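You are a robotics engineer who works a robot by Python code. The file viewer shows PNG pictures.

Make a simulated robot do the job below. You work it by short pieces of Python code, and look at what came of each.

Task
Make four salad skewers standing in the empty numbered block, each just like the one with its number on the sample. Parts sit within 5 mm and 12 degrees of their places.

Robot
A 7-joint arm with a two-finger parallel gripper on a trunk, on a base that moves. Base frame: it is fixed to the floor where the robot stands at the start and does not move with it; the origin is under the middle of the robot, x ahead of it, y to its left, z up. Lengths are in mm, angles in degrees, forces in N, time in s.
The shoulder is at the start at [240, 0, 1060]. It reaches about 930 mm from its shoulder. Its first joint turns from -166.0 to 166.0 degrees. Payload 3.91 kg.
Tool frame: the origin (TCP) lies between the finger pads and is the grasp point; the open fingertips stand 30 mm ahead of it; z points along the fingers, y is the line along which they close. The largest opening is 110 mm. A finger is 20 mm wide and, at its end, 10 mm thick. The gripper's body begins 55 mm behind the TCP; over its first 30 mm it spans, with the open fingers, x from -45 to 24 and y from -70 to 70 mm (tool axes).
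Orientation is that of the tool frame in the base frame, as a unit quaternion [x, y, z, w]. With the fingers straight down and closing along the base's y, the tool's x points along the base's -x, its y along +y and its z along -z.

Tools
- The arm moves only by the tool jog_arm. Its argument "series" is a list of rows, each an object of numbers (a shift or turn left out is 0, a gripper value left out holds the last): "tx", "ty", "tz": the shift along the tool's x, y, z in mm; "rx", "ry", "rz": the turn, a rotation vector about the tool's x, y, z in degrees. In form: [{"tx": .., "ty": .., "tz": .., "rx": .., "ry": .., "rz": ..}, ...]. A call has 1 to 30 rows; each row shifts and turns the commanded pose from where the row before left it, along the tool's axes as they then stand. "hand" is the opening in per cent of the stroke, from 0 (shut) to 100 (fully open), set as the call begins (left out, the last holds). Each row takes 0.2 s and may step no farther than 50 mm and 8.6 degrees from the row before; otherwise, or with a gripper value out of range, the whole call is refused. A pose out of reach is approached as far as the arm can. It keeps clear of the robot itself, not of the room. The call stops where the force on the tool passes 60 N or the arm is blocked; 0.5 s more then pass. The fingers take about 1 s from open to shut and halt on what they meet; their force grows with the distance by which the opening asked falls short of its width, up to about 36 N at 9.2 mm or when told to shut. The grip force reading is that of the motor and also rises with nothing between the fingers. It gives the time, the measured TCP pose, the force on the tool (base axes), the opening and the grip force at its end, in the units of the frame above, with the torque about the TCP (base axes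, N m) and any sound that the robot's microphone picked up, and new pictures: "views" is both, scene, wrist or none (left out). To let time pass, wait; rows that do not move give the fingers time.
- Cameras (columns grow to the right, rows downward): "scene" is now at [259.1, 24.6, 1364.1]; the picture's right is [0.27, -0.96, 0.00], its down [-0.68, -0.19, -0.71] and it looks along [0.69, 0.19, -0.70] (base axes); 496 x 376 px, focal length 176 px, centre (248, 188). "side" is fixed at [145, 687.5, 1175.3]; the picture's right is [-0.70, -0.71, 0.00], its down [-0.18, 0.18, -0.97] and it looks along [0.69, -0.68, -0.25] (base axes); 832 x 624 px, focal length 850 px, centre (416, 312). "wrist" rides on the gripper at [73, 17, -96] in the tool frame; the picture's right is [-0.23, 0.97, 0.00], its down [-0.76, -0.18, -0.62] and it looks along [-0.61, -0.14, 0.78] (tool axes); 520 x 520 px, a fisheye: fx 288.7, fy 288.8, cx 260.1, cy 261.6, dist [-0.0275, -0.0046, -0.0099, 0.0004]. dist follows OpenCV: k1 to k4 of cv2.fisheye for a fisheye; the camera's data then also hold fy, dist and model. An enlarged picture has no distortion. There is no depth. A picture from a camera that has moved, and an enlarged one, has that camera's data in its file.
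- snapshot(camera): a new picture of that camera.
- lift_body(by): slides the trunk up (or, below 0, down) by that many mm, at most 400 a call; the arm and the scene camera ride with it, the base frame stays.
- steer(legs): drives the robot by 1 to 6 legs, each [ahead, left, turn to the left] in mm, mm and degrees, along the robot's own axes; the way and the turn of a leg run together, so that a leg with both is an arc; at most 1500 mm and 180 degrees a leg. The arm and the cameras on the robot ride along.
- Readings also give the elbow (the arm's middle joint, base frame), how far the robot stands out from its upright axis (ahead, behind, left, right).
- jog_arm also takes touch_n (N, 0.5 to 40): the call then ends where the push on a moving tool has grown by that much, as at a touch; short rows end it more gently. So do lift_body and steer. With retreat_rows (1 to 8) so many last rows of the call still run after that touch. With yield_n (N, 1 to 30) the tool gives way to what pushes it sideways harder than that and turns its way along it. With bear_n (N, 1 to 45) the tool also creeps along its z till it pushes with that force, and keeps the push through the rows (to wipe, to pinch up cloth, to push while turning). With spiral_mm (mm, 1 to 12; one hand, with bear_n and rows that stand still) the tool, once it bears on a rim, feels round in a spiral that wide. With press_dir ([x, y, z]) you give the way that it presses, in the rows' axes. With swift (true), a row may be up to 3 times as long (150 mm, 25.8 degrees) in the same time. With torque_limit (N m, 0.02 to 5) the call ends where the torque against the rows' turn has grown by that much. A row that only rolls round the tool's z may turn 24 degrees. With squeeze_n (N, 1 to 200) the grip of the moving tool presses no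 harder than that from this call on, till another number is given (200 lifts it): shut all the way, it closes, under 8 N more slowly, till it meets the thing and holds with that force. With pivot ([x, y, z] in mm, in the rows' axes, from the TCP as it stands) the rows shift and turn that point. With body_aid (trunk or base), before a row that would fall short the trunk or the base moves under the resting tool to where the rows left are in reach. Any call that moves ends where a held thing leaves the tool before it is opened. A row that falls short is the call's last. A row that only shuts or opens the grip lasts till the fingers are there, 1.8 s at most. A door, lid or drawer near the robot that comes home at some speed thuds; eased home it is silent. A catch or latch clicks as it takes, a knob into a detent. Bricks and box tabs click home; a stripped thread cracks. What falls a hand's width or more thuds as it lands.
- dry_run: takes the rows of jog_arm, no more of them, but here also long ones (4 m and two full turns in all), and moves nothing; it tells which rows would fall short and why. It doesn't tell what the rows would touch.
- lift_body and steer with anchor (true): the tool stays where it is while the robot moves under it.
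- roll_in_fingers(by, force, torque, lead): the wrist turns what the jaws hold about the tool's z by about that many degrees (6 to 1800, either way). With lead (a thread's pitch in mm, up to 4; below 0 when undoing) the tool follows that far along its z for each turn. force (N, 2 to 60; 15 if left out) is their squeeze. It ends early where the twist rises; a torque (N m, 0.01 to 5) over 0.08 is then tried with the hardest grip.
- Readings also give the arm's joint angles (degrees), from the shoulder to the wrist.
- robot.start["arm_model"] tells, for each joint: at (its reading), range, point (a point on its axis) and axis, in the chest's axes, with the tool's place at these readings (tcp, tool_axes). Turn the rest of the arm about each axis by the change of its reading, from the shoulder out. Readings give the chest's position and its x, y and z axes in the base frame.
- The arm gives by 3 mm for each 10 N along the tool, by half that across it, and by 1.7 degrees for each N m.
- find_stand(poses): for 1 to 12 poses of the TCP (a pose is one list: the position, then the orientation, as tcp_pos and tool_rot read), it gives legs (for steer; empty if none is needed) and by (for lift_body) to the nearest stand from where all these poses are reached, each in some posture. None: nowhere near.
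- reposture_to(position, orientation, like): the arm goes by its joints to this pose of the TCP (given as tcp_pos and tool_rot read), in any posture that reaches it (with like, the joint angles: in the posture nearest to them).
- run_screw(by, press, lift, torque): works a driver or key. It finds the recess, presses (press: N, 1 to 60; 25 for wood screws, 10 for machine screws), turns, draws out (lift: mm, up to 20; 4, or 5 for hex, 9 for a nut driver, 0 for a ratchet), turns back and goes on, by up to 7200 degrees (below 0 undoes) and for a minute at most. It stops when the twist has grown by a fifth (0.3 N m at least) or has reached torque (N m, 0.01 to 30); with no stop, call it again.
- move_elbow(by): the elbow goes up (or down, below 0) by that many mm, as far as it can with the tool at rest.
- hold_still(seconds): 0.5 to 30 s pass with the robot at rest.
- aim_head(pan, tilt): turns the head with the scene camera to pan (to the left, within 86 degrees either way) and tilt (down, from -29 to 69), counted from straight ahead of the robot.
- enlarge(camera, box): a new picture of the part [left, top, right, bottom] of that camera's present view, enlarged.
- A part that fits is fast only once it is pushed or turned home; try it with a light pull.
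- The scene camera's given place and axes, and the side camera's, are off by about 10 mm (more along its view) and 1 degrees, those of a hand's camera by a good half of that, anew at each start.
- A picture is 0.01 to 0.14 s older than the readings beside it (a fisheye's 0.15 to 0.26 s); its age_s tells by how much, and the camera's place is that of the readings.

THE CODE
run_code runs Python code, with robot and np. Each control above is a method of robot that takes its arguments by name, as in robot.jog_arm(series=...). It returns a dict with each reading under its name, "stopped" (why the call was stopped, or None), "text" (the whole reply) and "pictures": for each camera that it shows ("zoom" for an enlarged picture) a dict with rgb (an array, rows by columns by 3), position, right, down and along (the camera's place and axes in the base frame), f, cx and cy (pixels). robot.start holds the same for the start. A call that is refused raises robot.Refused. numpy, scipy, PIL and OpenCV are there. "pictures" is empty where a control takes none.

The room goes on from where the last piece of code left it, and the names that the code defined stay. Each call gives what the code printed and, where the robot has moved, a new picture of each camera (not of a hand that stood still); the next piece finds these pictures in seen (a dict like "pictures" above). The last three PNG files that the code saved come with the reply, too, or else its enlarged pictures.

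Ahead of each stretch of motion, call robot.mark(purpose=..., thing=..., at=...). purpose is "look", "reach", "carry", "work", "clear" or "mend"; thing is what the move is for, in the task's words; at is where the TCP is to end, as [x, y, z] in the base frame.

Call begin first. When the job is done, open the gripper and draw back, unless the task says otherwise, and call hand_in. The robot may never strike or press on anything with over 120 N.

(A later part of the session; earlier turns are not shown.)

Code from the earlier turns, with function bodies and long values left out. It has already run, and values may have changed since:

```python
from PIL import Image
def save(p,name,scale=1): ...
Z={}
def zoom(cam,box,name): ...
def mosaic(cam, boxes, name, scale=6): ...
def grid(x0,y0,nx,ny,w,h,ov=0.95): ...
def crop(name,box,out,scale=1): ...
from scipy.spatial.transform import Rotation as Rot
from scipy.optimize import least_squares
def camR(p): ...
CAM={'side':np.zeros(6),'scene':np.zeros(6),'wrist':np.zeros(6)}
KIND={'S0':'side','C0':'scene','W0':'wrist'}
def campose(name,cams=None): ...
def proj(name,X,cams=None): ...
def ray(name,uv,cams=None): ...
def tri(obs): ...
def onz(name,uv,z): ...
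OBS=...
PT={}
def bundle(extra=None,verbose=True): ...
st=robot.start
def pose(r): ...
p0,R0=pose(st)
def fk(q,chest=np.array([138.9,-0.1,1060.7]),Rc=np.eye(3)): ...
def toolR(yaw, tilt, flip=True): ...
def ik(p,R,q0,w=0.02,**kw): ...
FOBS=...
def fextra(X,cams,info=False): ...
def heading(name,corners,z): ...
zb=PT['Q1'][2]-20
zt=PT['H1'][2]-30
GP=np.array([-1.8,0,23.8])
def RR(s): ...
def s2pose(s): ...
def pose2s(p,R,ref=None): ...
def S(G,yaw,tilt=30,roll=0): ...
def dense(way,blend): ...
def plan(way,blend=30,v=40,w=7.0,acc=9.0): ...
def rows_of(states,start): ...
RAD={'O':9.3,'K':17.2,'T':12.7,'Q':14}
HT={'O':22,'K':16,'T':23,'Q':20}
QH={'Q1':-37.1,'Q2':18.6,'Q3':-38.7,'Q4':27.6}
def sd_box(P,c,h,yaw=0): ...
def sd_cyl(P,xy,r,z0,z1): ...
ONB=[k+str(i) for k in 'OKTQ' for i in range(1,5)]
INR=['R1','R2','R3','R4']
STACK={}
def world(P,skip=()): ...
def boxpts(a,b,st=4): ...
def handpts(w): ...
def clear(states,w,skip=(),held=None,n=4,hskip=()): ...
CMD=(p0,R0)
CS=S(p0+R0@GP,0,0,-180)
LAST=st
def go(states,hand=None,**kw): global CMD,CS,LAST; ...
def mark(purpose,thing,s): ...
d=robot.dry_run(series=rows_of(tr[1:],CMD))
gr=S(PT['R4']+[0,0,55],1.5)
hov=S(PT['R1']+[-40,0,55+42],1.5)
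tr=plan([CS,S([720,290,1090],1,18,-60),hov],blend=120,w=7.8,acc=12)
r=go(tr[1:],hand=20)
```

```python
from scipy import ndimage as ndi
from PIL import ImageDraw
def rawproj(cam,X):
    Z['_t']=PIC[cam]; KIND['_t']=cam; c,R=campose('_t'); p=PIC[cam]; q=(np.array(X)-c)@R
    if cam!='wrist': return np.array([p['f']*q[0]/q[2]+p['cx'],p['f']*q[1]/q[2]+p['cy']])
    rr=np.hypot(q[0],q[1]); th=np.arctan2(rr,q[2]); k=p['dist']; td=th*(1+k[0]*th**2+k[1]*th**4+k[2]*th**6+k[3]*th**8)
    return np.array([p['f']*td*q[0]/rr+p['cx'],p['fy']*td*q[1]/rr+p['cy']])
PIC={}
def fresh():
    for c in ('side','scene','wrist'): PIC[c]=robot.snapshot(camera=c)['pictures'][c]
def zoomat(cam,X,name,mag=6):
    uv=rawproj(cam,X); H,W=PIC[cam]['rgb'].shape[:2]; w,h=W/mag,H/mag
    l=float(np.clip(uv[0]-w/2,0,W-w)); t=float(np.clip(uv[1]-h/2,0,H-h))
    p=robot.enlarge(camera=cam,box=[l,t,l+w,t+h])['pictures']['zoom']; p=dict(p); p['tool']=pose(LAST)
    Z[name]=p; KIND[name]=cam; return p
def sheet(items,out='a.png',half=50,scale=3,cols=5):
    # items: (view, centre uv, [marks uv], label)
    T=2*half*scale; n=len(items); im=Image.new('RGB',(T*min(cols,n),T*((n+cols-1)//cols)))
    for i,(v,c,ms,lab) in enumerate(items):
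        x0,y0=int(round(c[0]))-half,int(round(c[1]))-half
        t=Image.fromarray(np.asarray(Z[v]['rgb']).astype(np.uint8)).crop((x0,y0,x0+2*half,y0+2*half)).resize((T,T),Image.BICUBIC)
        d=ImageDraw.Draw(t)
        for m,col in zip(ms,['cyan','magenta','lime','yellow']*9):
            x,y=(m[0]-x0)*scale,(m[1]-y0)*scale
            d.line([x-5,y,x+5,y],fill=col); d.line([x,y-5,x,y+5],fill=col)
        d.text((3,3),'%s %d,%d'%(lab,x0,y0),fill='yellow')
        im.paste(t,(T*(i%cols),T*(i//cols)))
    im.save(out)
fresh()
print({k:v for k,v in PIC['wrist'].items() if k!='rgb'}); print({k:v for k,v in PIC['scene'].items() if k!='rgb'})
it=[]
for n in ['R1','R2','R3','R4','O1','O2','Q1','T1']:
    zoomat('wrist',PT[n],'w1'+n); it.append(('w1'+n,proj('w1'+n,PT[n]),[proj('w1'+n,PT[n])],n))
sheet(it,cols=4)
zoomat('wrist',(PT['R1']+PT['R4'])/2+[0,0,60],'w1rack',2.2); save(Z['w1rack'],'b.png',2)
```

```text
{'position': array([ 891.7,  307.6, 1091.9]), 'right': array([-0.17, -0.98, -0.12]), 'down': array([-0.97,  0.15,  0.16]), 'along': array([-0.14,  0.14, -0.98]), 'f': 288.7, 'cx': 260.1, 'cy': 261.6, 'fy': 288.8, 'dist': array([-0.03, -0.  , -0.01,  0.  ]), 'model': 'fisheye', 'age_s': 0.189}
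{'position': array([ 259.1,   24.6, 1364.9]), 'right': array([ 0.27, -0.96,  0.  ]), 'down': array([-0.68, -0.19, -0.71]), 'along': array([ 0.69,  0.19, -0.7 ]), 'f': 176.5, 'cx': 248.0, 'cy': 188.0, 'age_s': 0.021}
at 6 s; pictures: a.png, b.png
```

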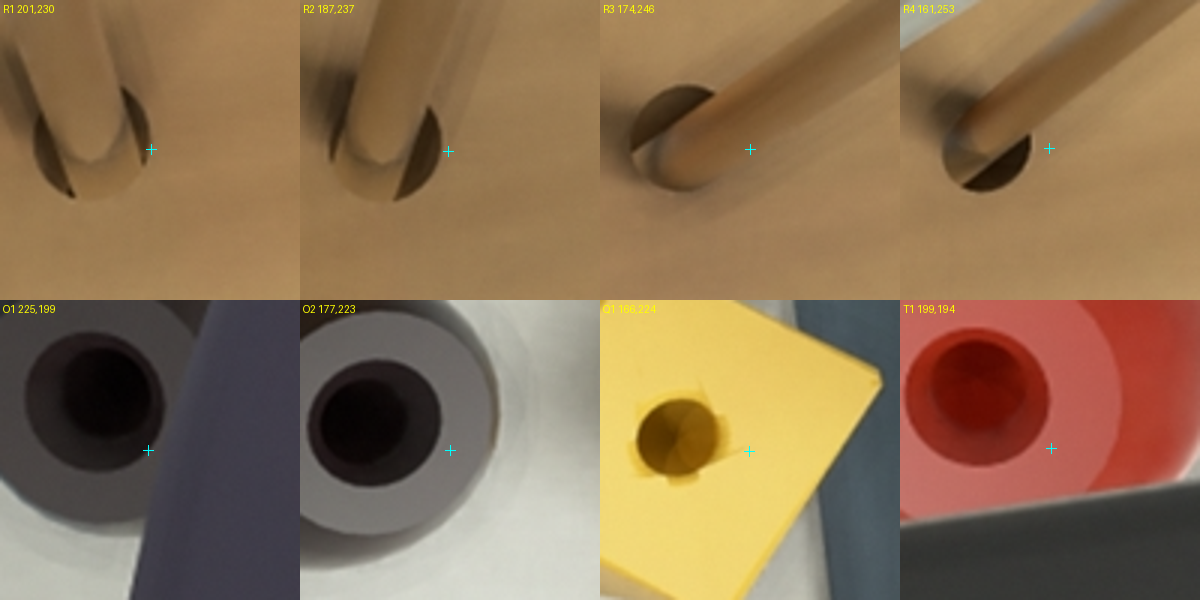

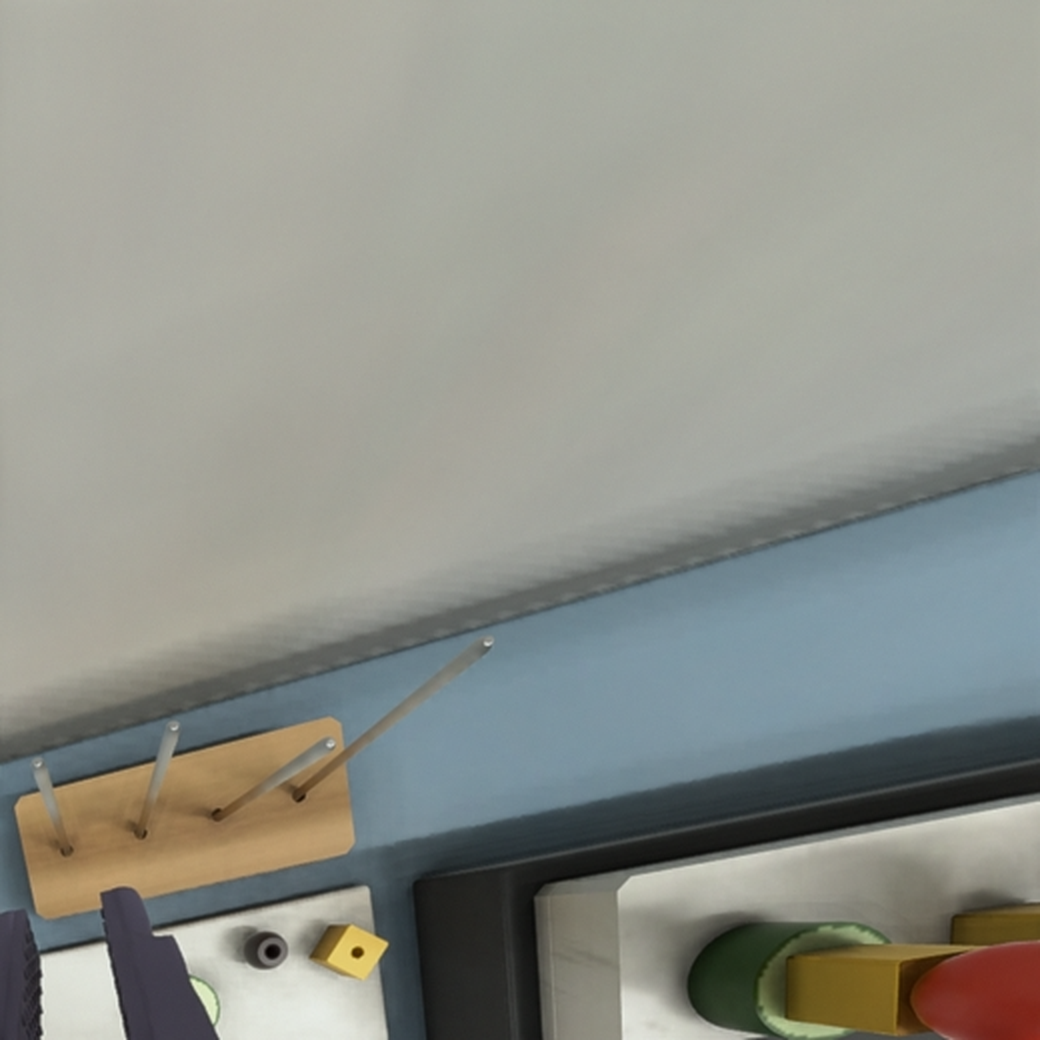

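```python
for n,uv in dict(R1=(231.7,277.3),R2=(215.3,285.7),R3=(202,292),R4=(190,301.7),O1=(256.7,233),O2=(201.7,264),Q1=(192,269.7),T1=(224.7,226.3)).items(): OBS[n]['w1'+n]=uv
p,R=pose(LAST); w=LAST['width']
zoomat('side',p+R@[0,0,25],'s1f'); zoomat('wrist',p+R@[0,0,30],'w1f',4)
it=[]
for v in ('s1f','w1f'):
  for sx,sy in [(1,1),(-1,1),(1,-1),(-1,-1)]:
    uv=proj(v,p+R@np.array([sx*9.7,sy*(w/2+0.3),30])); it.append((v,uv,[uv],'%d %d'%(sx,sy)))
TIP0={'R1':(468,602),'R2':(660,564),'R3':(883,541),'R4':(1015,495)}
for n,uv in zip(TIP0,[(38,763),(174,726),(330,743),(488,643)]):
    X=tri({'S0':TIP0[n],'w1rack':np.array(uv)/2}); zoomat('wrist',X,'w1t'+n); u=proj('w1t'+n,X); it.append(('w1t'+n,u,[u],'tip'+n))
sheet(it,cols=4)
save(Z['s1f'],'b.png')
```

```text
at 6 s; pictures: a.png, b.png
```

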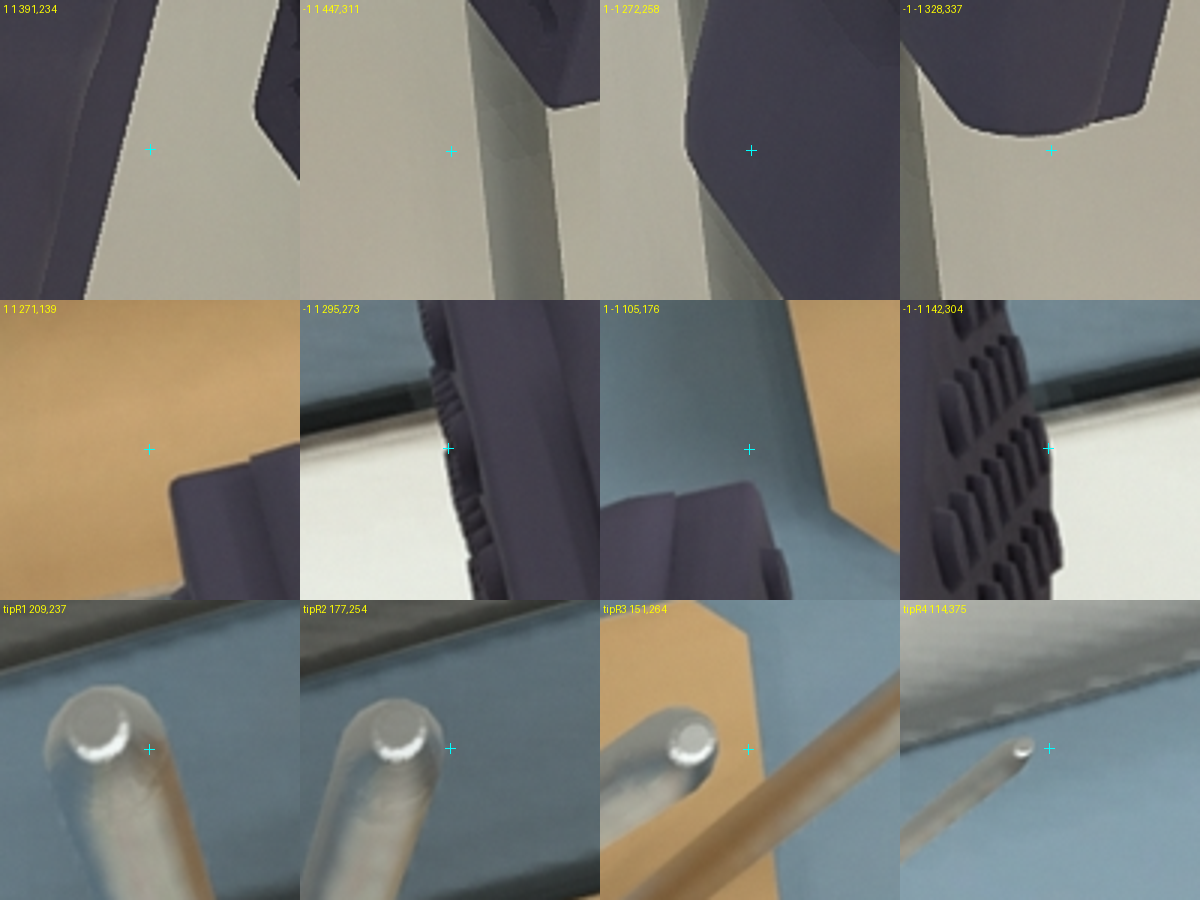

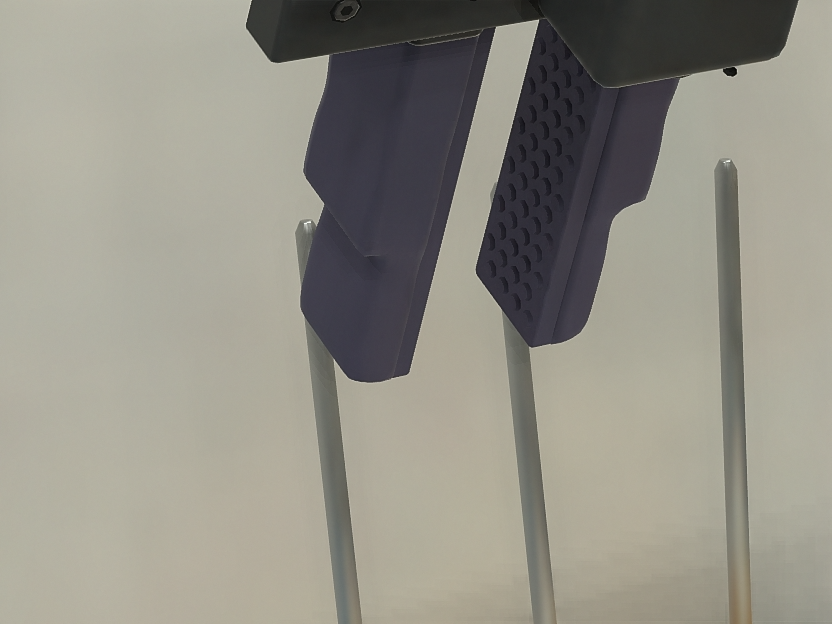

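```python
for v,(pp,Rr) in [('W0g',(p0,R0)),('w1f',pose(LAST))]:
    print(v,Rr.T@(Z[v]['position']-pp),np.degrees(Rot.from_matrix(Rr.T@camR(Z[v])).as_rotvec()),Z[v]['f'],Z[v]['cx'],Z[v]['cy'])
print(LAST['tool_rot'],LAST['tcp_pos'],[repr(float(x)) for x in Z['w1f']['right']],[repr(float(x)) for x in Z['w1f']['position']])
print(fk(LAST['joint angles'],np.array(LAST['chest position']))[0],fk(LAST['joint angles'])[0], LAST['chest axes'])
print(np.degrees(Rot.from_matrix(fk(LAST['joint angles'])[1]@pose(LAST)[1].T).as_rotvec()))
for i in range(3):
    q=robot.snapshot(camera='wrist'); print(q.keys(),q['pictures']['wrist']['position'],q.get('tcp_pos'),q.get('tool_rot'))
```

```text
W0g [ 72.73  16.55 -96.8 ] [-27.4  -34.45  98.68] 1582.2 1730.0063694267517 1025.9376427764528
w1f [ 71.62  16.75 -96.5 ] [-27.54 -34.53  98.85] 1067.4 190.4 444.7
[0.966, 0.012, 0.258, -0.005] [877.3, 324.4, 972.6] ['-0.174', '-0.978', '-0.1154'] ['891.7', '307.6', '1091.9']
[877.41 325.75 972.76] [875.81 324.85 972.46] [[1.0, 0.0, 0.0], [0.0, 1.0, 0.0], [0.0, 0.0, 1.0]]
[-0.02  0.05 -0.01]
dict_keys(['stopped', 'text', 'taken', 'pictures']) [ 891.7  307.6 1091.9] None None
dict_keys(['stopped', 'text', 'taken', 'pictures']) [ 891.7  307.6 1091.9] None None
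dict_keys(['stopped', 'text', 'taken', 'pictures']) [ 891.7  307.6 1091.9] None None
at 6 s; pictures: none, as the robot has not moved
```

```python
def rv(d): return Rot.from_rotvec(np.radians(d)).as_matrix()
def vr(R): return np.degrees(Rot.from_matrix(R).as_rotvec())
HEp0=np.array([72.2,16.65,-96.65]); HER0=rv([-27.47,-34.49,98.76])
STOP={}; VSTOP={}
def addstop(k,r,wp):
    p,R=pose(r); Rc=camR(wp)@HER0.T; pc=np.array(wp['position'])-Rc@HEp0
    STOP[k]=dict(p=p,R=R,pc=pc,Rc=Rc,w=r['width'],e=np.zeros(6),cmd=CMD,q=np.array(r['joint angles']),chest=np.array(r['chest position']))
addstop(0,st,st['pictures']['wrist']); STOP[0]['cmd']=None; addstop(1,LAST,PIC['wrist']); CUR=1
for v in Z:
    if KIND.get(v)=='wrist': VSTOP[v]=0 if v.startswith('W0') else 1
def tpose(k,e=None):
    s=STOP[k]; e=s['e'] if e is None else e
    return s['p']+e[:3],rv(e[3:])@s['R']
def campose(name,cams=None,es=None):
    cams=cams or CAM; k=KIND[name]; e=cams[k]
    if k=='wrist':
        sk=VSTOP.get(name,CUR) if name!='_t' else CUR
        p,R=tpose(sk,None if es is None else es.get(sk))
        return p+R@(HEp0+HER0@e[:3]),R@HER0@rv(e[3:])
    p=Z[name]; R=camR(p)
    return np.array(p['position'],float)+R@e[:3],R@rv(e[3:])
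def proj(name,X,cams=None,es=None):
    c,R=campose(name,cams,es); p=Z[name]; q=(np.atleast_2d(X)-c)@R
    uv=np.stack([p['f']*q[:,0]/q[:,2]+p['cx'],p['f']*q[:,1]/q[:,2]+p['cy']],1)
    return uv[0] if np.ndim(X)==1 else uv
_zoomat=zoomat
def zoomat(cam,X,name,mag=6):
    p=_zoomat(cam,X,name,mag); VSTOP[name]=CUR; return p
def newstop():
    global CUR
    fresh(); CUR+=1; addstop(CUR,LAST,PIC['wrist']); s=STOP[CUR]
    s['e']=np.concatenate([(s['pc']-s['p'])/2,vr(s['Rc']@s['R'].T)/2]); return CUR
FOBS=[(v,0,sg,uv) for v,sg,uv in FOBS]+[('w1f',1,(1,1),(327,198.7)),('w1f',1,(1,-1),(156,236.3)),('s1f',1,(1,1),(475.3,272)),('s1f',1,(-1,1),(531,348)),('s1f',1,(-1,-1),(409,374.3))]
for n,a,b in zip(['R1','R2','R3','R4'],[(468,604),(660,566),(883,543),(1015,497)],[(241.7,279.3),(210.3,298.7),(181.7,311.3),(155,424)]):
    OBS['t'+n]={'S0':a,'w1t'+n:b}
FP=np.array([9.7,0.3,30.0])
def bundle(verbose=True):
    global FP
    names=list(OBS); X0=np.array([PT[n] if n in PT else tri(OBS[n]) for n in names]); ks=['side','scene','wrist']
    sk=sorted({VSTOP[v] for n in names for v in OBS[n] if KIND[v]=='wrist'}|{f[1] for f in FOBS})
    x0=np.concatenate([CAM[k] for k in ks]+[FP]+[STOP[k]['e'] for k in sk]+[X0.ravel()]); o=21+6*len(sk)
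    byv={}
    for i,n in enumerate(names):
        for v,uv in OBS[n].items(): byv.setdefault(v,[]).append((i,uv))
    def res(x,info=False):
        cams={k:x[6*i:6*i+6] for i,k in enumerate(ks)}; fp=x[18:21]; es={k:x[21+6*i:27+6*i] for i,k in enumerate(sk)}; X=x[o:].reshape(-1,3)
        r=[];inf=[]
        for k,s in zip(ks,[1,1,0.6]): r+=[cams[k][:3]/(np.array([6,6,10])*s),cams[k][3:]/(0.7*s)]
        r+=[(fp-[9.8,0.3,30])/[0.3,0.3,0.3]]
        for k in sk:
            s=STOP[k]; p,R=tpose(k,es[k])
            r+=[(p-s['p'])/SG[0],es[k][3:]/SG[1],(p-s['pc'])/SG[2],vr(R@s['Rc'].T)/SG[3]]
        for v,l in byv.items():
            e=proj(v,X[[i for i,_ in l]],cams,es)-np.array([u for _,u in l],float)
            r+=[(e/{'side':1.2,'scene':0.9,'wrist':1.0}[KIND[v]]).ravel()]; inf+=[(names[i],v,ee) for (i,_),ee in zip(l,e)]
        for v,k,(sx,sy),uv in FOBS:
            p,R=tpose(k,es[k]); e=proj(v,p+R@np.array([sx*fp[0],sy*(STOP[k]['w']/2+fp[1]),fp[2]]),cams,es)-uv
            r+=[e/{'side':2.0,'scene':1.5,'wrist':1.5}[KIND[v]]]; inf+=[('finger',v,e)]
        for g in 'OKTQHR':
            zs=np.array([X[i][2] for i,n in enumerate(names) if n[0]==g and len(n)==2]); r+=[(zs-zs.mean())/0.1]
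        return inf if info else np.concatenate(r)
    s=least_squares(res,x0,method='lm')
    for i,k in enumerate(ks): CAM[k]=s.x[6*i:6*i+6]
    FP=s.x[18:21]
    for i,k in enumerate(sk): STOP[k]['e']=s.x[21+6*i:27+6*i]
    PT.update(dict(zip(names,s.x[o:].reshape(-1,3))))
    print('cost',round(s.cost,1),len(s.fun)-len(x0),CAM,FP)
    for k in sk:
        t=STOP[k]; p,R=tpose(k)
        print('stop',k,'true-tool',t['e'],'true-cam',p-t['pc'],vr(R@t['Rc'].T),'true-cmd',*((p-t['cmd'][0],vr(R@t['cmd'][1].T)) if t['cmd'] else ()))
    inf=res(s.x,True); print('big',[(n,v,np.round(e,1).tolist()) for n,v,e in inf if np.abs(e).max()>1.8])
    if verbose: print({n:np.round(PT[n],1).tolist() for n in names})
SG=[0.6,0.12,0.6,0.12]
bundle()
```

```text
cost 35.4 136 {'side': array([  2.24,  -0.51, -10.29,   0.32,  -0.2 ,  -0.42]), 'scene': array([ -4.95,   5.78, -14.98,  -0.85,  -0.83,   0.74]), 'wrist': array([-8.13,  0.56,  7.04,  0.31, -0.19,  0.15])} [ 9.72  0.81 29.97]
stop 0 true-tool [-0.19  0.26  0.06  0.05  0.01  0.03] true-cam [ 0.44  0.33 -0.02] [ 0.09 -0.06 -0.04] true-cmd
stop 1 true-tool [-0.33 -0.35 -0.23  0.06  0.01  0.02] true-cam [ 0.21 -0.27  0.18] [ 0.06 -0.06  0.12] true-cmd [0.58 2.43 1.16] [0.26 0.1  0.  ]
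big [('finger', 's1f', [-2.3, -0.7]), ('finger', 's1f', [-2.9, 0.4])]
{'O1': [842.2, 407.5, 851.2], 'K1': [793.8, 384.3, 845.1], 'K2': [745.2, 371.9, 845.1], 'K3': [686.2, 383.8, 845.1], 'K4': [841.7, 279.7, 845.1], 'T1': [801.5, 339.2, 852.1], 'T2': [757.6, 302.6, 852.1], 'T3': [790.0, 220.1, 852.1], 'T4': [672.7, 226.1, 852.1], 'O2': [864.7, 236.3, 851.2], 'O3': [776.3, 263.0, 851.2], 'O4': [726.3, 189.2, 851.2], 'Q1': [857.8, 198.2, 849.3], 'Q2': [725.4, 227.5, 849.3], 'Q3': [710.8, 325.6, 849.3], 'Q4': [669.0, 305.6, 849.3], 'H1': [712.3, 92.1, 851.5], 'H2': [703.5, 30.7, 851.5], 'H3': [694.5, -30.4, 851.5], 'H4': [685.8, -92.2, 851.5], 'R1': [929.7, 325.0, 849.5], 'R2': [930.9, 289.1, 849.5], 'R3': [932.1, 253.1, 849.5], 'R4': [933.3, 217.2, 849.5], 'tR1': [936.8, 325.0, 954.7], 'tR2': [937.8, 289.1, 954.8], 'tR3': [925.6, 252.8, 954.9], 'tR4': [940.2, 217.1, 954.7]}
at 6 s; pictures: none, as the robot has not moved
```

```python
zb=PT['Q1'][2]-20; zt=PT['H1'][2]-30
def sample(img,pts):
    return np.stack([ndi.map_coordinates(img[...,c],[pts[...,1]-0.5,pts[...,0]-0.5],order=1,mode='nearest') for c in range(3)],-1)
def rodfit(v,A,B,search=20,dia=4.0):
    # best pair of parallel edges near the projection of segment A-B; returns two centre-line pixels
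    img=ndi.gaussian_filter(np.asarray(Z[v]['rgb']).astype(float),(0.6,0.6,0))
    a,b=proj(v,np.array(A)),proj(v,np.array(B)); c,R=campose(v); d=(b-a)/np.linalg.norm(b-a); n=np.array([-d[1],d[0]])
    ts=np.linspace(0,1,80); offs=np.arange(-search-40,search+40.01,0.25)
    base=a+(b-a)*ts[:,None]; H,W=img.shape[:2]; ok=(base[:,0]>2)&(base[:,0]<W-2)&(base[:,1]>2)&(base[:,1]<H-2)
    I=sample(img,base[:,None,:]+offs[None,:,None]*n); G=np.linalg.norm(I[:,4:]-I[:,:-4],axis=2); G=np.pad(G,((0,0),(2,2))); G=np.sqrt(G)*ok[:,None]
    hw=np.abs((proj(v,np.array(A)+np.cross(np.array(B)-A,np.array(A)-c)/np.linalg.norm(np.cross(np.array(B)-A,np.array(A)-c))*dia/2)-a)@n)
    def sc(o1,o2,h):
        o=o1+(o2-o1)*ts; return sum(ndi.map_coordinates(G,[np.arange(80),(o+s*h-offs[0])*4],order=1).sum() for s in (-1,1))/2/max(ok.sum(),1)
    best=max((sc(o1,o2,hw),o1,o2) for o1 in np.arange(-search,search+.1,1) for o2 in np.arange(-search,search+.1,1))
    from scipy.optimize import minimize
    s=minimize(lambda x:-sc(*x),[best[1],best[2],hw],method='Nelder-Mead',options=dict(initial_simplex=np.array([best[1],best[2],hw])+np.vstack([np.zeros(3),np.eye(3)*0.6]),xatol=0.02))
    return a+n*s.x[0],b+n*s.x[1],s.x[2]/hw*dia,-s.fun
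def onplane(v,uv,p,n):
    c,d=ray(v,uv); return c+d*np.dot(p-c,n)/np.dot(d,n)
ROD={}
for n in INR:
    A=PT[n]+(PT['t'+n]-PT[n])*0.1; B=PT[n]+(PT['t'+n]-PT[n])*0.92
    a,b,dia,q=rodfit('S0',A,B,12)
    A=onplane('S0',a,PT[n],np.array([0,1,0])); B=onplane('S0',b,PT['t'+n],np.array([0,1,0])); d=(B-A)/np.linalg.norm(B-A)
    ROD[n]=(A+d*(PT[n][2]-A[2])/d[2],d); print(n,dia,q,ROD[n][0]-PT[n],np.degrees(np.arcsin(d[:2])))
def sync():
    global CMD,CS
    CMD=tpose(CUR); CS=pose2s(*CMD)
def rodgrasp(n):
    a,d=ROD[n]; G=a+d*55; G[1]=PT[n][1]
    return S(G,0,30-np.degrees(np.arcsin(d[0])))
sync(); gr=rodgrasp('R1'); tr=plan([CS,gr],v=20,acc=7); print(CS,gr,len(tr),clear(tr,20))
```

```text
R1 3.9157865796116154 6.790317507915641 [ 1.16 -0.01  0.  ] [3.21 0.04]
R2 3.929593055835205 6.9943142788145325 [ 0.97 -0.    0.  ] [3.25 0.02]
R3 3.9665414824305607 6.517230314664786 [-1.4   0.04  0.  ] [-2.77 -0.21]
R4 3.9457679890450508 6.900490226936472 [0.88 0.01 0.  ] [ 3.29 -0.03]
[887.27 324.42 950.85   1.5   29.91   0.  ] [933.98 324.99 904.39   0.    26.79   0.  ] 8 [('R1', 4.9), ('R2', 5.9), ('wall', 9.2), ('R3', 30.2)]
at 6 s; pictures: none, as the robot has not moved
```

```python
def grip(hand,squeeze=None,n=1,**kw):
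    global LAST
    if squeeze: kw['squeeze_n']=squeeze
    r=robot.jog_arm(series=[{'tx':0}]*n,hand=float(hand/110*100),**kw); LAST=r; p,R=pose(r)
    print('t',r['time'],'grip stop',r['stopped'],'G',p+R@GP,'F',r['contact_force'],'w',r['width'],r['finger_force'],[l for l in r['text'].split('\n') if 'sound' in l or 'heard' in l])
    return r
mark('reach','skewer',gr)
go(tr[1:])
grip(0,20)
newstop()
p,R=tpose(CUR); a,d=ROD['R1']
zoomat('side',p+R@GP+[0,0,-5],'s2f',5); zoomat('wrist',p+R@GP+[0,0,10],'w2f',3)
save(Z['s2f'],'a.png'); save(Z['w2f'],'b.png')
```

```text
t 7.7 n 7 stop None G [934.53 324.97 905.05] err [0.54 0.11 0.65] [-0.36 -0.04  0.03] F [0.8, -0.6, 0.5] w 20.1 0.1 elb [595.2, 52.7, 1101.0] 
t 9.1 grip stop None G [934.43 324.91 904.95] F [-0.3, -0.6, -0.4] w 2.3 35.9 []
at 9 s; pictures: scene, wrist, side, a.png, b.png
```

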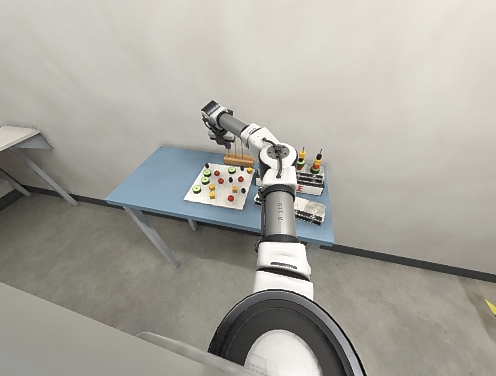

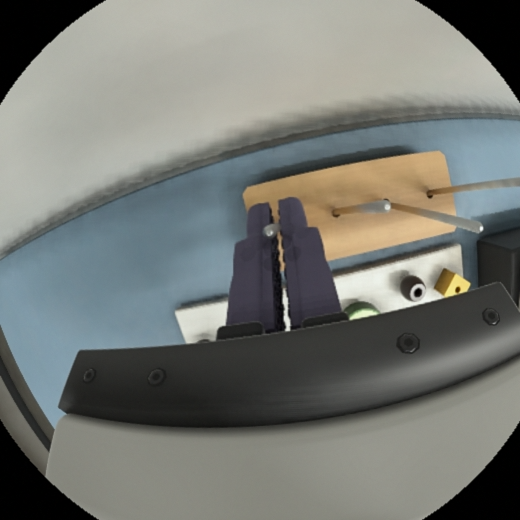

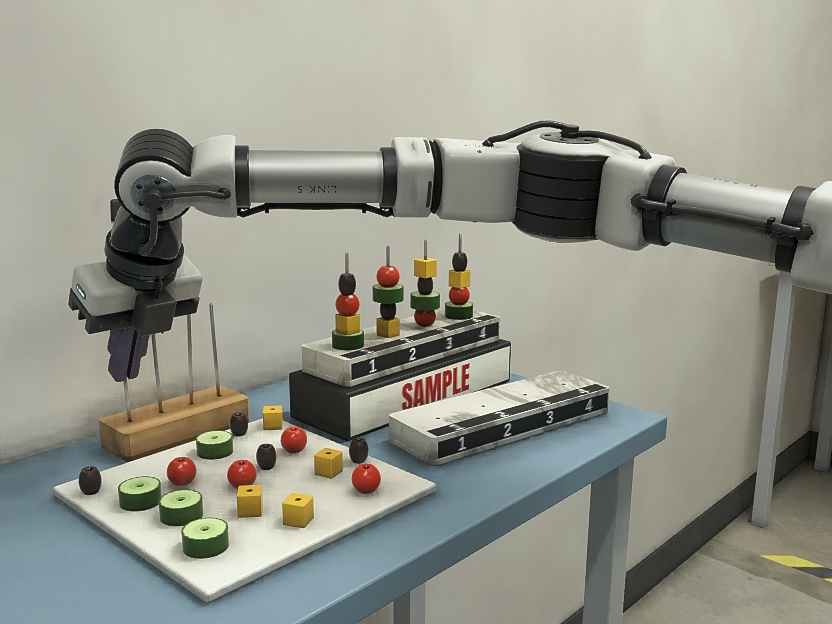

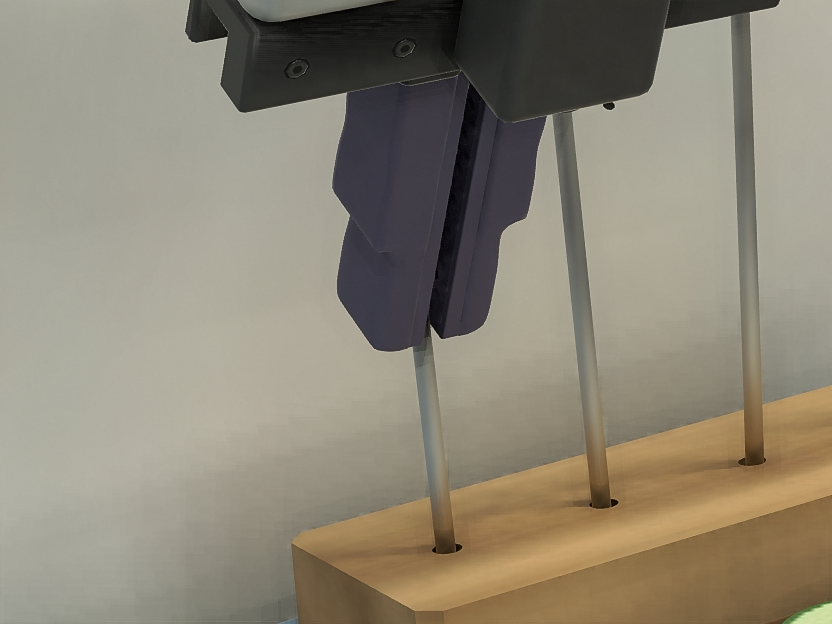

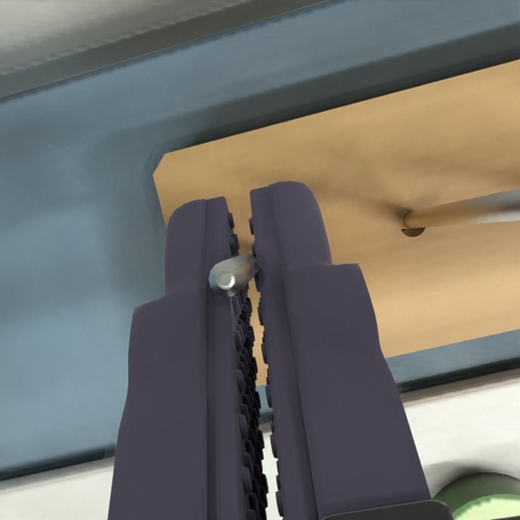

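```python
from scipy.optimize import minimize
HR={'O':3.65,'K':3.65,'T':3.65,'Q':2.65,'H':2.35,'R':3.0}
def circfit(v,X,rad,search=16,nrm=(0,0,1)):
    img=ndi.gaussian_filter(np.asarray(Z[v]['rgb']).astype(float),(0.8,0.8,0))
    nrm=np.array(nrm,float); e1=np.cross(nrm,[0,1,0]); e1/=np.linalg.norm(e1); e2=np.cross(nrm,e1)
    a=np.linspace(0,2*np.pi,64,endpoint=False); C=proj(v,X+rad*(np.outer(np.cos(a),e1)+np.outer(np.sin(a),e2))); c=proj(v,np.array(X))
    T=np.roll(C,-1,0)-np.roll(C,1,0); N=np.stack([T[:,1],-T[:,0]],1); N/=np.linalg.norm(N,axis=1)[:,None]
    def sc(o,s=1.0):
        P=c+(C-c)*s+np.array(o)[...,None,:]
        return np.sqrt(np.linalg.norm(sample(img,P+N*1.2)-sample(img,P-N*1.2),axis=-1)).mean(-1)
    g=np.stack(np.meshgrid(np.arange(-search,search+.1),np.arange(-search,search+.1)),-1).reshape(-1,2)
    o=g[np.argmax(sc(g))]; x=np.array([*o,0.])
    s=minimize(lambda x:-sc(x[:2],1+x[2]*0.04),x,method='Nelder-Mead',options=dict(initial_simplex=x+np.vstack([np.zeros(3),np.eye(3)*0.6]),xatol=0.03))
    return c+s.x[:2],rad*(1+s.x[2]*0.04),-s.fun
HELD=None
def visible(X,margin=4):
    p,R=tpose(CUR); w=STOP[CUR]['w']; c=HEp0+HER0@CAM['wrist'][:3]; Xt=R.T@(np.array(X)-p)
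    d=(Xt-c)/np.linalg.norm(Xt-c)
    if np.degrees(np.arccos(d@HER0[:,2]))>40: return False
    P=c+np.linspace(0,1,300)[:,None]*(Xt-c); m=margin*np.linspace(0,1,300)
    for sy in (1,-1):
        for cc,h in [((0,sy*(w/2+5),17.5),(10,5,12.5)),((0,sy*(w/2+7.5),-25),(10,7.5,30))]:
            if (sd_box(P,np.array(cc),np.array(h))<m).any(): return False
    if (sd_box(P,np.array([0,0,-70]),np.array([24,70,15]))<m).any(): return False
    if HELD and (np.linalg.norm(P-GP,axis=1)<RAD[HELD[0]]+m+2).any(): return False
    return True
def holes(names,search=16,out='a.png',show=True,add=True):
    it=[];got={}
    for n in names:
        if not visible(PT[n]): continue
        v='w%d%s'%(CUR,n); zoomat('wrist',PT[n],v); u0=proj(v,PT[n])
        u,r,q=circfit(v,PT[n],HR[n[0]],search); it.append((v,u0,[u0,u],'%s r%.2f q%.1f'%(n,r,q))); got[n]=(v,u,r,q)
        if add: OBS[n][v]=tuple(u)
    print({n:(np.round(u-proj(v,PT[n]),1).tolist(),round(r,2),round(q,1)) for n,(v,u,r,q) in got.items()})
    if it and show: sheet(it,out,half=50,scale=2,cols=6)
    return got
g=holes(list(PT.keys()-{'tR1','tR2','tR3','tR4','R1'}))
```

```text
{'R3': ([4.0, -1.9], np.float64(3.0), np.float64(5.5)), 'O2': ([3.5, -6.4], np.float64(3.78), np.float64(14.7)), 'R2': ([-1.2, -12.6], np.float64(3.0), np.float64(6.2)), 'R4': ([3.3, -10.4], np.float64(3.08), np.float64(7.3))}
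at 9 s; pictures: a.png
```

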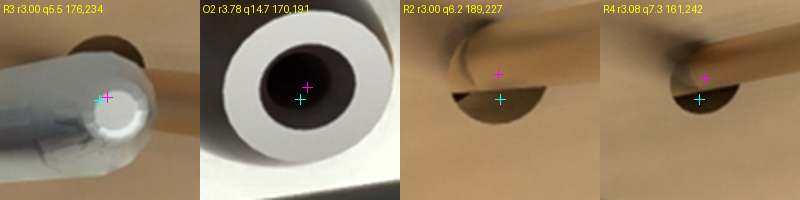

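```python
del OBS['R3']['w2R3']
HR.update(O=3.75,K=3.75,T=3.75,t=0.93)
def visible(X,margin=4,maxang=47):
    p,R=tpose(CUR); w=STOP[CUR]['w']; c=HEp0+HER0@CAM['wrist'][:3]; Xt=R.T@(np.array(X)-p)
    d=(Xt-c)/np.linalg.norm(Xt-c)
    if np.degrees(np.arccos(d@HER0[:,2]))>maxang: return False
    P=c+np.linspace(0,1,300)[:,None]*(Xt-c); m=margin*np.linspace(0,1,300)
    for sy in (1,-1):
        for cc,h in [((0,sy*(w/2+5),17.5),(10,5,12.5)),((0,sy*(w/2+7.5),-25),(10,7.5,30))]:
            if (sd_box(P,np.array(cc),np.array(h))<m).any(): return False
    if (sd_box(P,np.array([0,0,-70]),np.array([24,70,15]))<m).any(): return False
    if HELD and (np.linalg.norm(P-GP,axis=1)<RAD[HELD[0]]+m+2).any(): return False
    return True
g=holes(['Q1','tR2','tR3'],search=22)
def fingers_side(v,k,out='b.png'):
    p,R=tpose(k); it=[]
    for sx,sy in [(-1,1),(-1,-1),(1,1)]:
        uv=proj(v,p+R@np.array([sx*FP[0],sy*(STOP[k]['w']/2+FP[1]),FP[2]])); it.append((v,uv,[uv],'%d %d'%(sx,sy)))
    sheet(it,out,half=30,scale=4)
bundle(False)
fingers_side('s2f',2)
```

```text
{'tR2': ([0.2, -21.4], np.float64(0.94), np.float64(6.4)), 'tR3': ([8.1, -11.1], np.float64(0.81), np.float64(11.0))}
cost 42.7 152 {'side': array([  2.37,  -0.67, -10.45,   0.33,  -0.23,  -0.4 ]), 'scene': array([ -5.09,   5.76, -15.19,  -0.81,  -0.8 ,   0.73]), 'wrist': array([-8.04,  0.55,  7.03,  0.31, -0.22,  0.15])} [ 9.72  0.81 29.96]
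stop 0 true-tool [-0.1   0.26  0.28  0.06 -0.04  0.04] true-cam [0.52 0.33 0.2 ] [ 0.1  -0.11 -0.03] true-cmd
stop 1 true-tool [ 0.26 -0.33  0.11  0.03 -0.06  0.05] true-cam [ 0.8  -0.25  0.51] [ 0.02 -0.12  0.15] true-cmd [1.17 2.46 1.5 ] [0.22 0.04 0.03]
stop 2 true-tool [-0.81  0.41 -0.86  0.06 -0.06  0.  ] true-cam [-0.53 -0.46 -0.25] [ 0.04  0.1  -0.09] true-cmd [-0.37  0.53 -0.3 ] [-0.38 -0.1  -0.1 ]
big [('finger', 'S0g', [-1.8, 1.0]), ('finger', 's1f', [-2.4, -1.0]), ('finger', 's1f', [-2.8, 0.2])]
at 9 s; pictures: a.png, b.png
```

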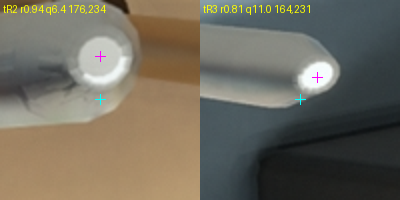

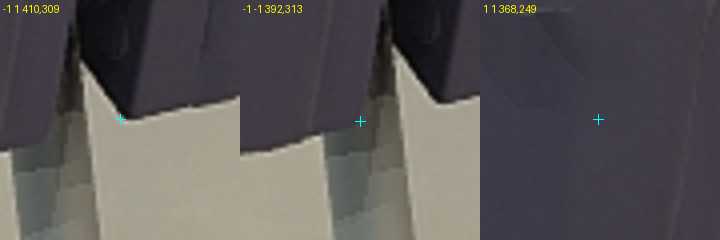

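```python
def rod_in_hand(v,k,lo=12,hi=45,search=14):
    # skewer line in the tool frame, from the side view and the pads' mid plane
    p,R=tpose(k); g,d=RODT
    a,b,dia,q=rodfit(v,p+R@(g-d*lo),p+R@(g-d*hi),search)
    A=R.T@(onplane(v,a,p,R[:,1])-p); B=R.T@(onplane(v,b,p,R[:,1])-p); d=(A-B)/np.linalg.norm(A-B)
    return A+d*np.dot(GP-A,d),d,dia,q
p,R=tpose(2); a,d=ROD['R1']; RODT=(GP.copy(),R.T@d)
g,d,dia,q=rod_in_hand('s2f',2); print(g,d,np.degrees(np.arctan2(d[0],-d[2])),dia,q); RODT=(g,d)
def rodpts(): 
    g,d=RODT; return g+np.outer(np.linspace(-80,50,27),d)
sync(); INR.remove('R1')
up=CS.copy(); up[:3]+=ROD['R1'][1]*72
hov=S(PT['H4']+[-32,4,80+18],-8)
tr=plan([CS,up,S([690,215,985],-4),hov],blend=[34,140],v=42,acc=9)
print(len(tr),clear(tr[3:],4,held=rodpts(),hskip=('rack','table'),n=6)); print(tr[:7])
print(robot.dry_run(series=rows_of(tr[1:],CMD))['text'])
```

```text
[-1.31 -0.   24.08] [ 0.5  -0.   -0.86] 30.143368960719492 3.8524738365746494 5.096353314970277
23 [('wall', 7.6), ('R2', 15.3), ('held-block', 18.0), ('held-R2', 26.1), ('held-wall', 45.8), ('R3', 47.8)]
[[933.65 325.35 904.1   -0.11  26.89   0.  ]
 [933.91 325.35 908.76  -0.11  26.89   0.  ]
 [934.64 325.36 921.74  -0.11  26.89   0.  ]
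 [935.82 325.37 942.9   -0.11  26.89   0.  ]
 [932.8  323.55 962.4   -0.17  26.94   0.  ]
 [922.13 318.54 973.57  -0.35  27.08   0.  ]
 [902.51 309.72 977.27  -0.66  27.33   0.  ]]
every row is in reach
at 9 s; pictures: scene, wrist, side
```

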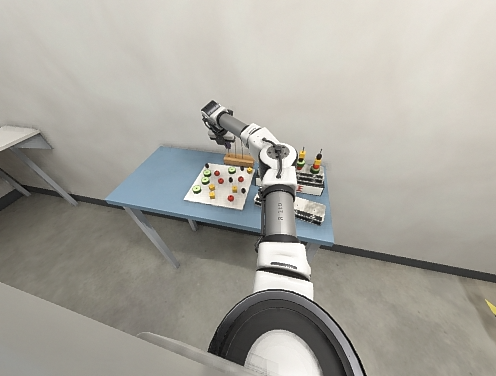

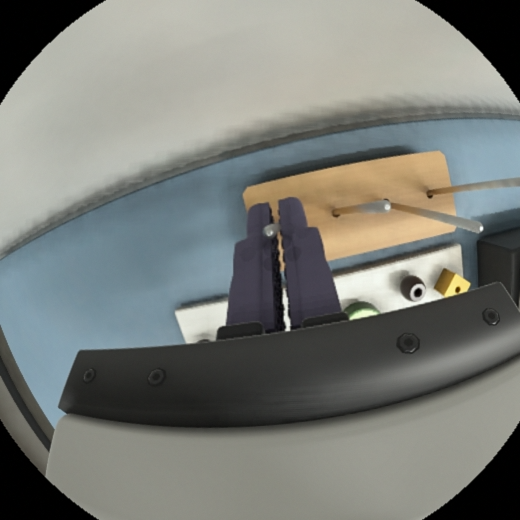

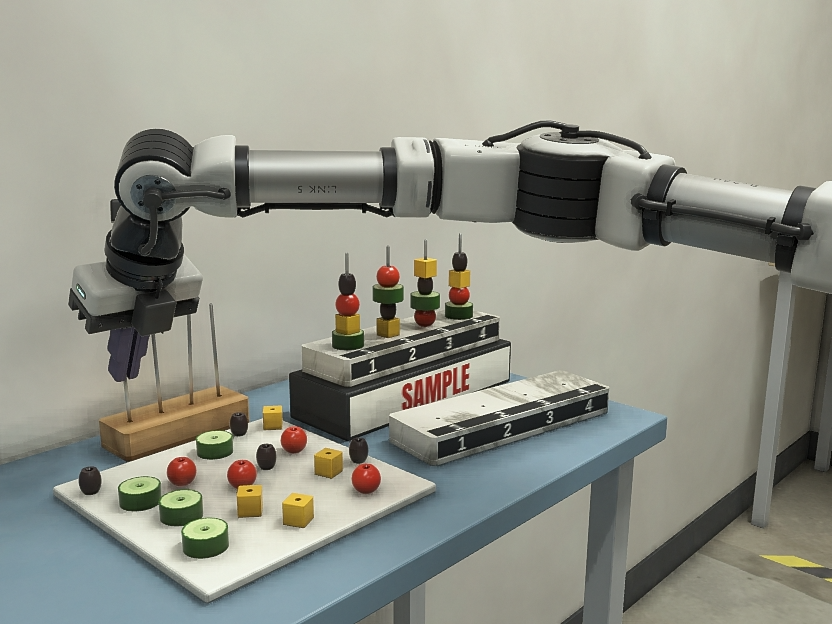

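```python
mark('carry','skewer',S(PT['H4']+[0,0,55],-8))
go(tr[1:])
newstop()
g=holes(['H1','H2','H3','H4'],search=30)
p,R=tpose(CUR); zoomat('side',p+R@GP+[8,0,-52],'s3f',6); save(Z['s3f'],'b.png')
```

```text
t 13.7 n 22 stop None G [655.   -91.15 949.8 ] err [ 0.58 -2.97  0.13] [ 0.43 -0.14  0.16] F [-0.5, 0.3, -1.0] w 2.6 22.5 elb [307.8, -351.4, 1108.5] 
{'H1': ([8.5, -5.6], np.float64(2.33), np.float64(13.4)), 'H2': ([10.3, -6.9], np.float64(2.34), np.float64(12.1)), 'H3': ([13.0, -10.3], np.float64(2.36), np.float64(11.1)), 'H4': ([11.0, -9.1], np.float64(2.36), np.float64(13.1))}
at 14 s; pictures: scene, wrist, side, a.png, b.png
```

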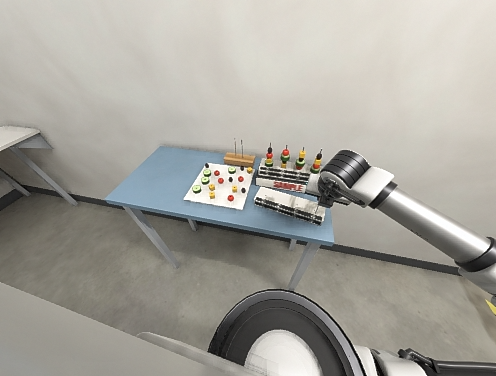

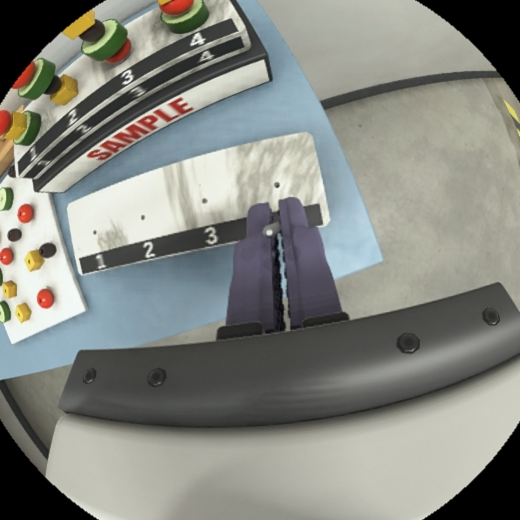

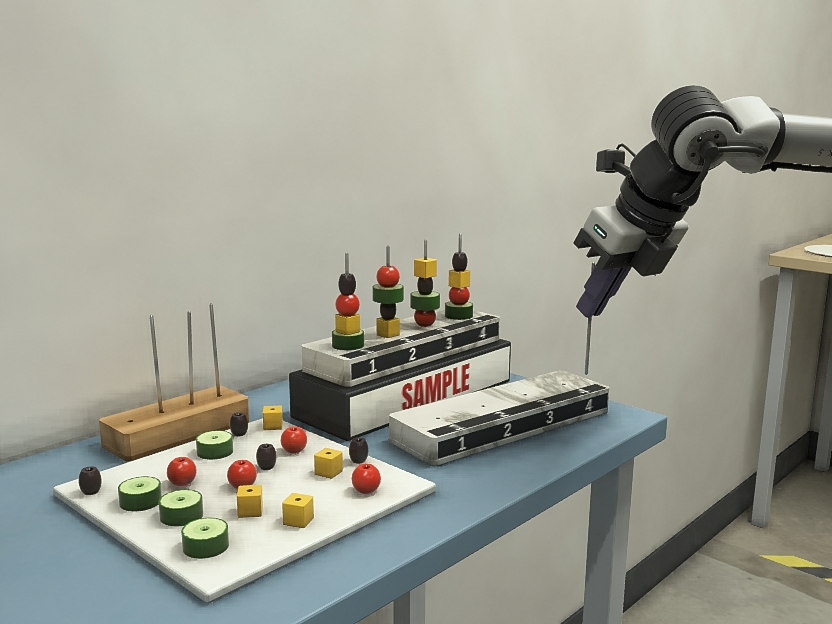

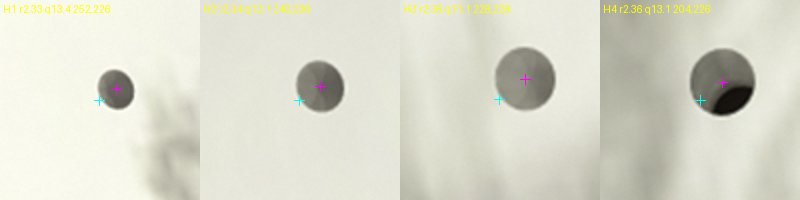

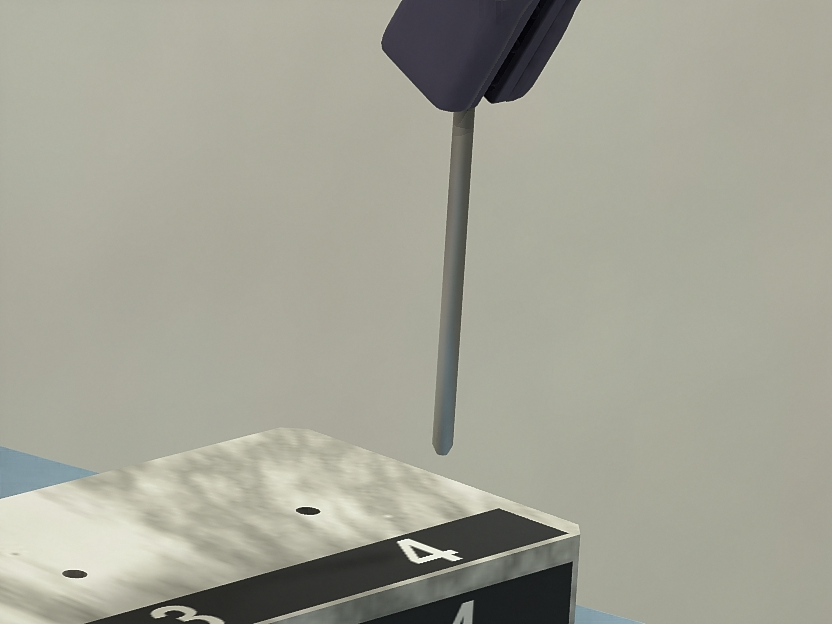

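```python
def addfinger(v,k,sg=(-1,1),search=8):
    # sharp lowest corner of the far finger in a side view: intersect its two edges
    p,R=tpose(k); img=ndi.gaussian_filter(np.asarray(Z[v]['rgb']).astype(float),(0.6,0.6,0))
    return proj(v,p+R@np.array([sg[0]*FP[0],sg[1]*(STOP[k]['w']/2+FP[1]),FP[2]]))
it=[]
for n in ['T4','O4','Q2','T3']:
    v='w3'+n; zoomat('wrist',PT[n],v); u0=proj(v,PT[n]); u,r,q=circfit(v,PT[n],HR[n[0]],20); it.append((v,u0,[u0,u],'%s r%.2f q%.1f'%(n,r,q)))
sheet(it,'a.png',half=40,scale=3)
bundle(False)
fingers_side('s3f',3,'b.png')
p,R=tpose(3); zoomat('scene',p+R@GP+[8,0,-52],'c3f',6); save(Z['c3f'],'c.png',2)
```

```text
cost 47.7 166 {'side': array([  3.26,  -0.68, -10.6 ,   0.32,  -0.27,  -0.41]), 'scene': array([ -4.93,   5.96, -16.45,  -0.81,  -0.77,   0.66]), 'wrist': array([-7.9 ,  0.47,  6.83,  0.27, -0.28,  0.1 ])} [ 9.74  0.88 30.  ]
stop 0 true-tool [-0.34  0.01  0.33  0.05 -0.04  0.08] true-cam [0.28 0.08 0.25] [ 0.09 -0.11  0.01] true-cmd
stop 1 true-tool [ 0.4  -0.53 -0.05 -0.   -0.07  0.06] true-cam [ 0.94 -0.45  0.35] [-0.   -0.13  0.16] true-cmd [1.31 2.25 1.34] [0.19 0.03 0.04]
stop 2 true-tool [-0.62  0.31 -1.    0.04 -0.07  0.01] true-cam [-0.34 -0.57 -0.4 ] [ 0.02  0.1  -0.08] true-cmd [-0.18  0.42 -0.45] [-0.41 -0.1  -0.09]
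stop 3 true-tool [-0.04  0.66 -0.09  0.08 -0.04  0.07] true-cam [-0.14  0.47  0.6 ] [ 0.05  0.03 -0.03] true-cmd [ 0.54 -2.31  0.04] [ 0.51 -0.17  0.22]
big [('finger', 's1f', [-2.0, -1.2]), ('finger', 's1f', [-3.1, 0.2])]
at 14 s; pictures: a.png, b.png, c.png
```

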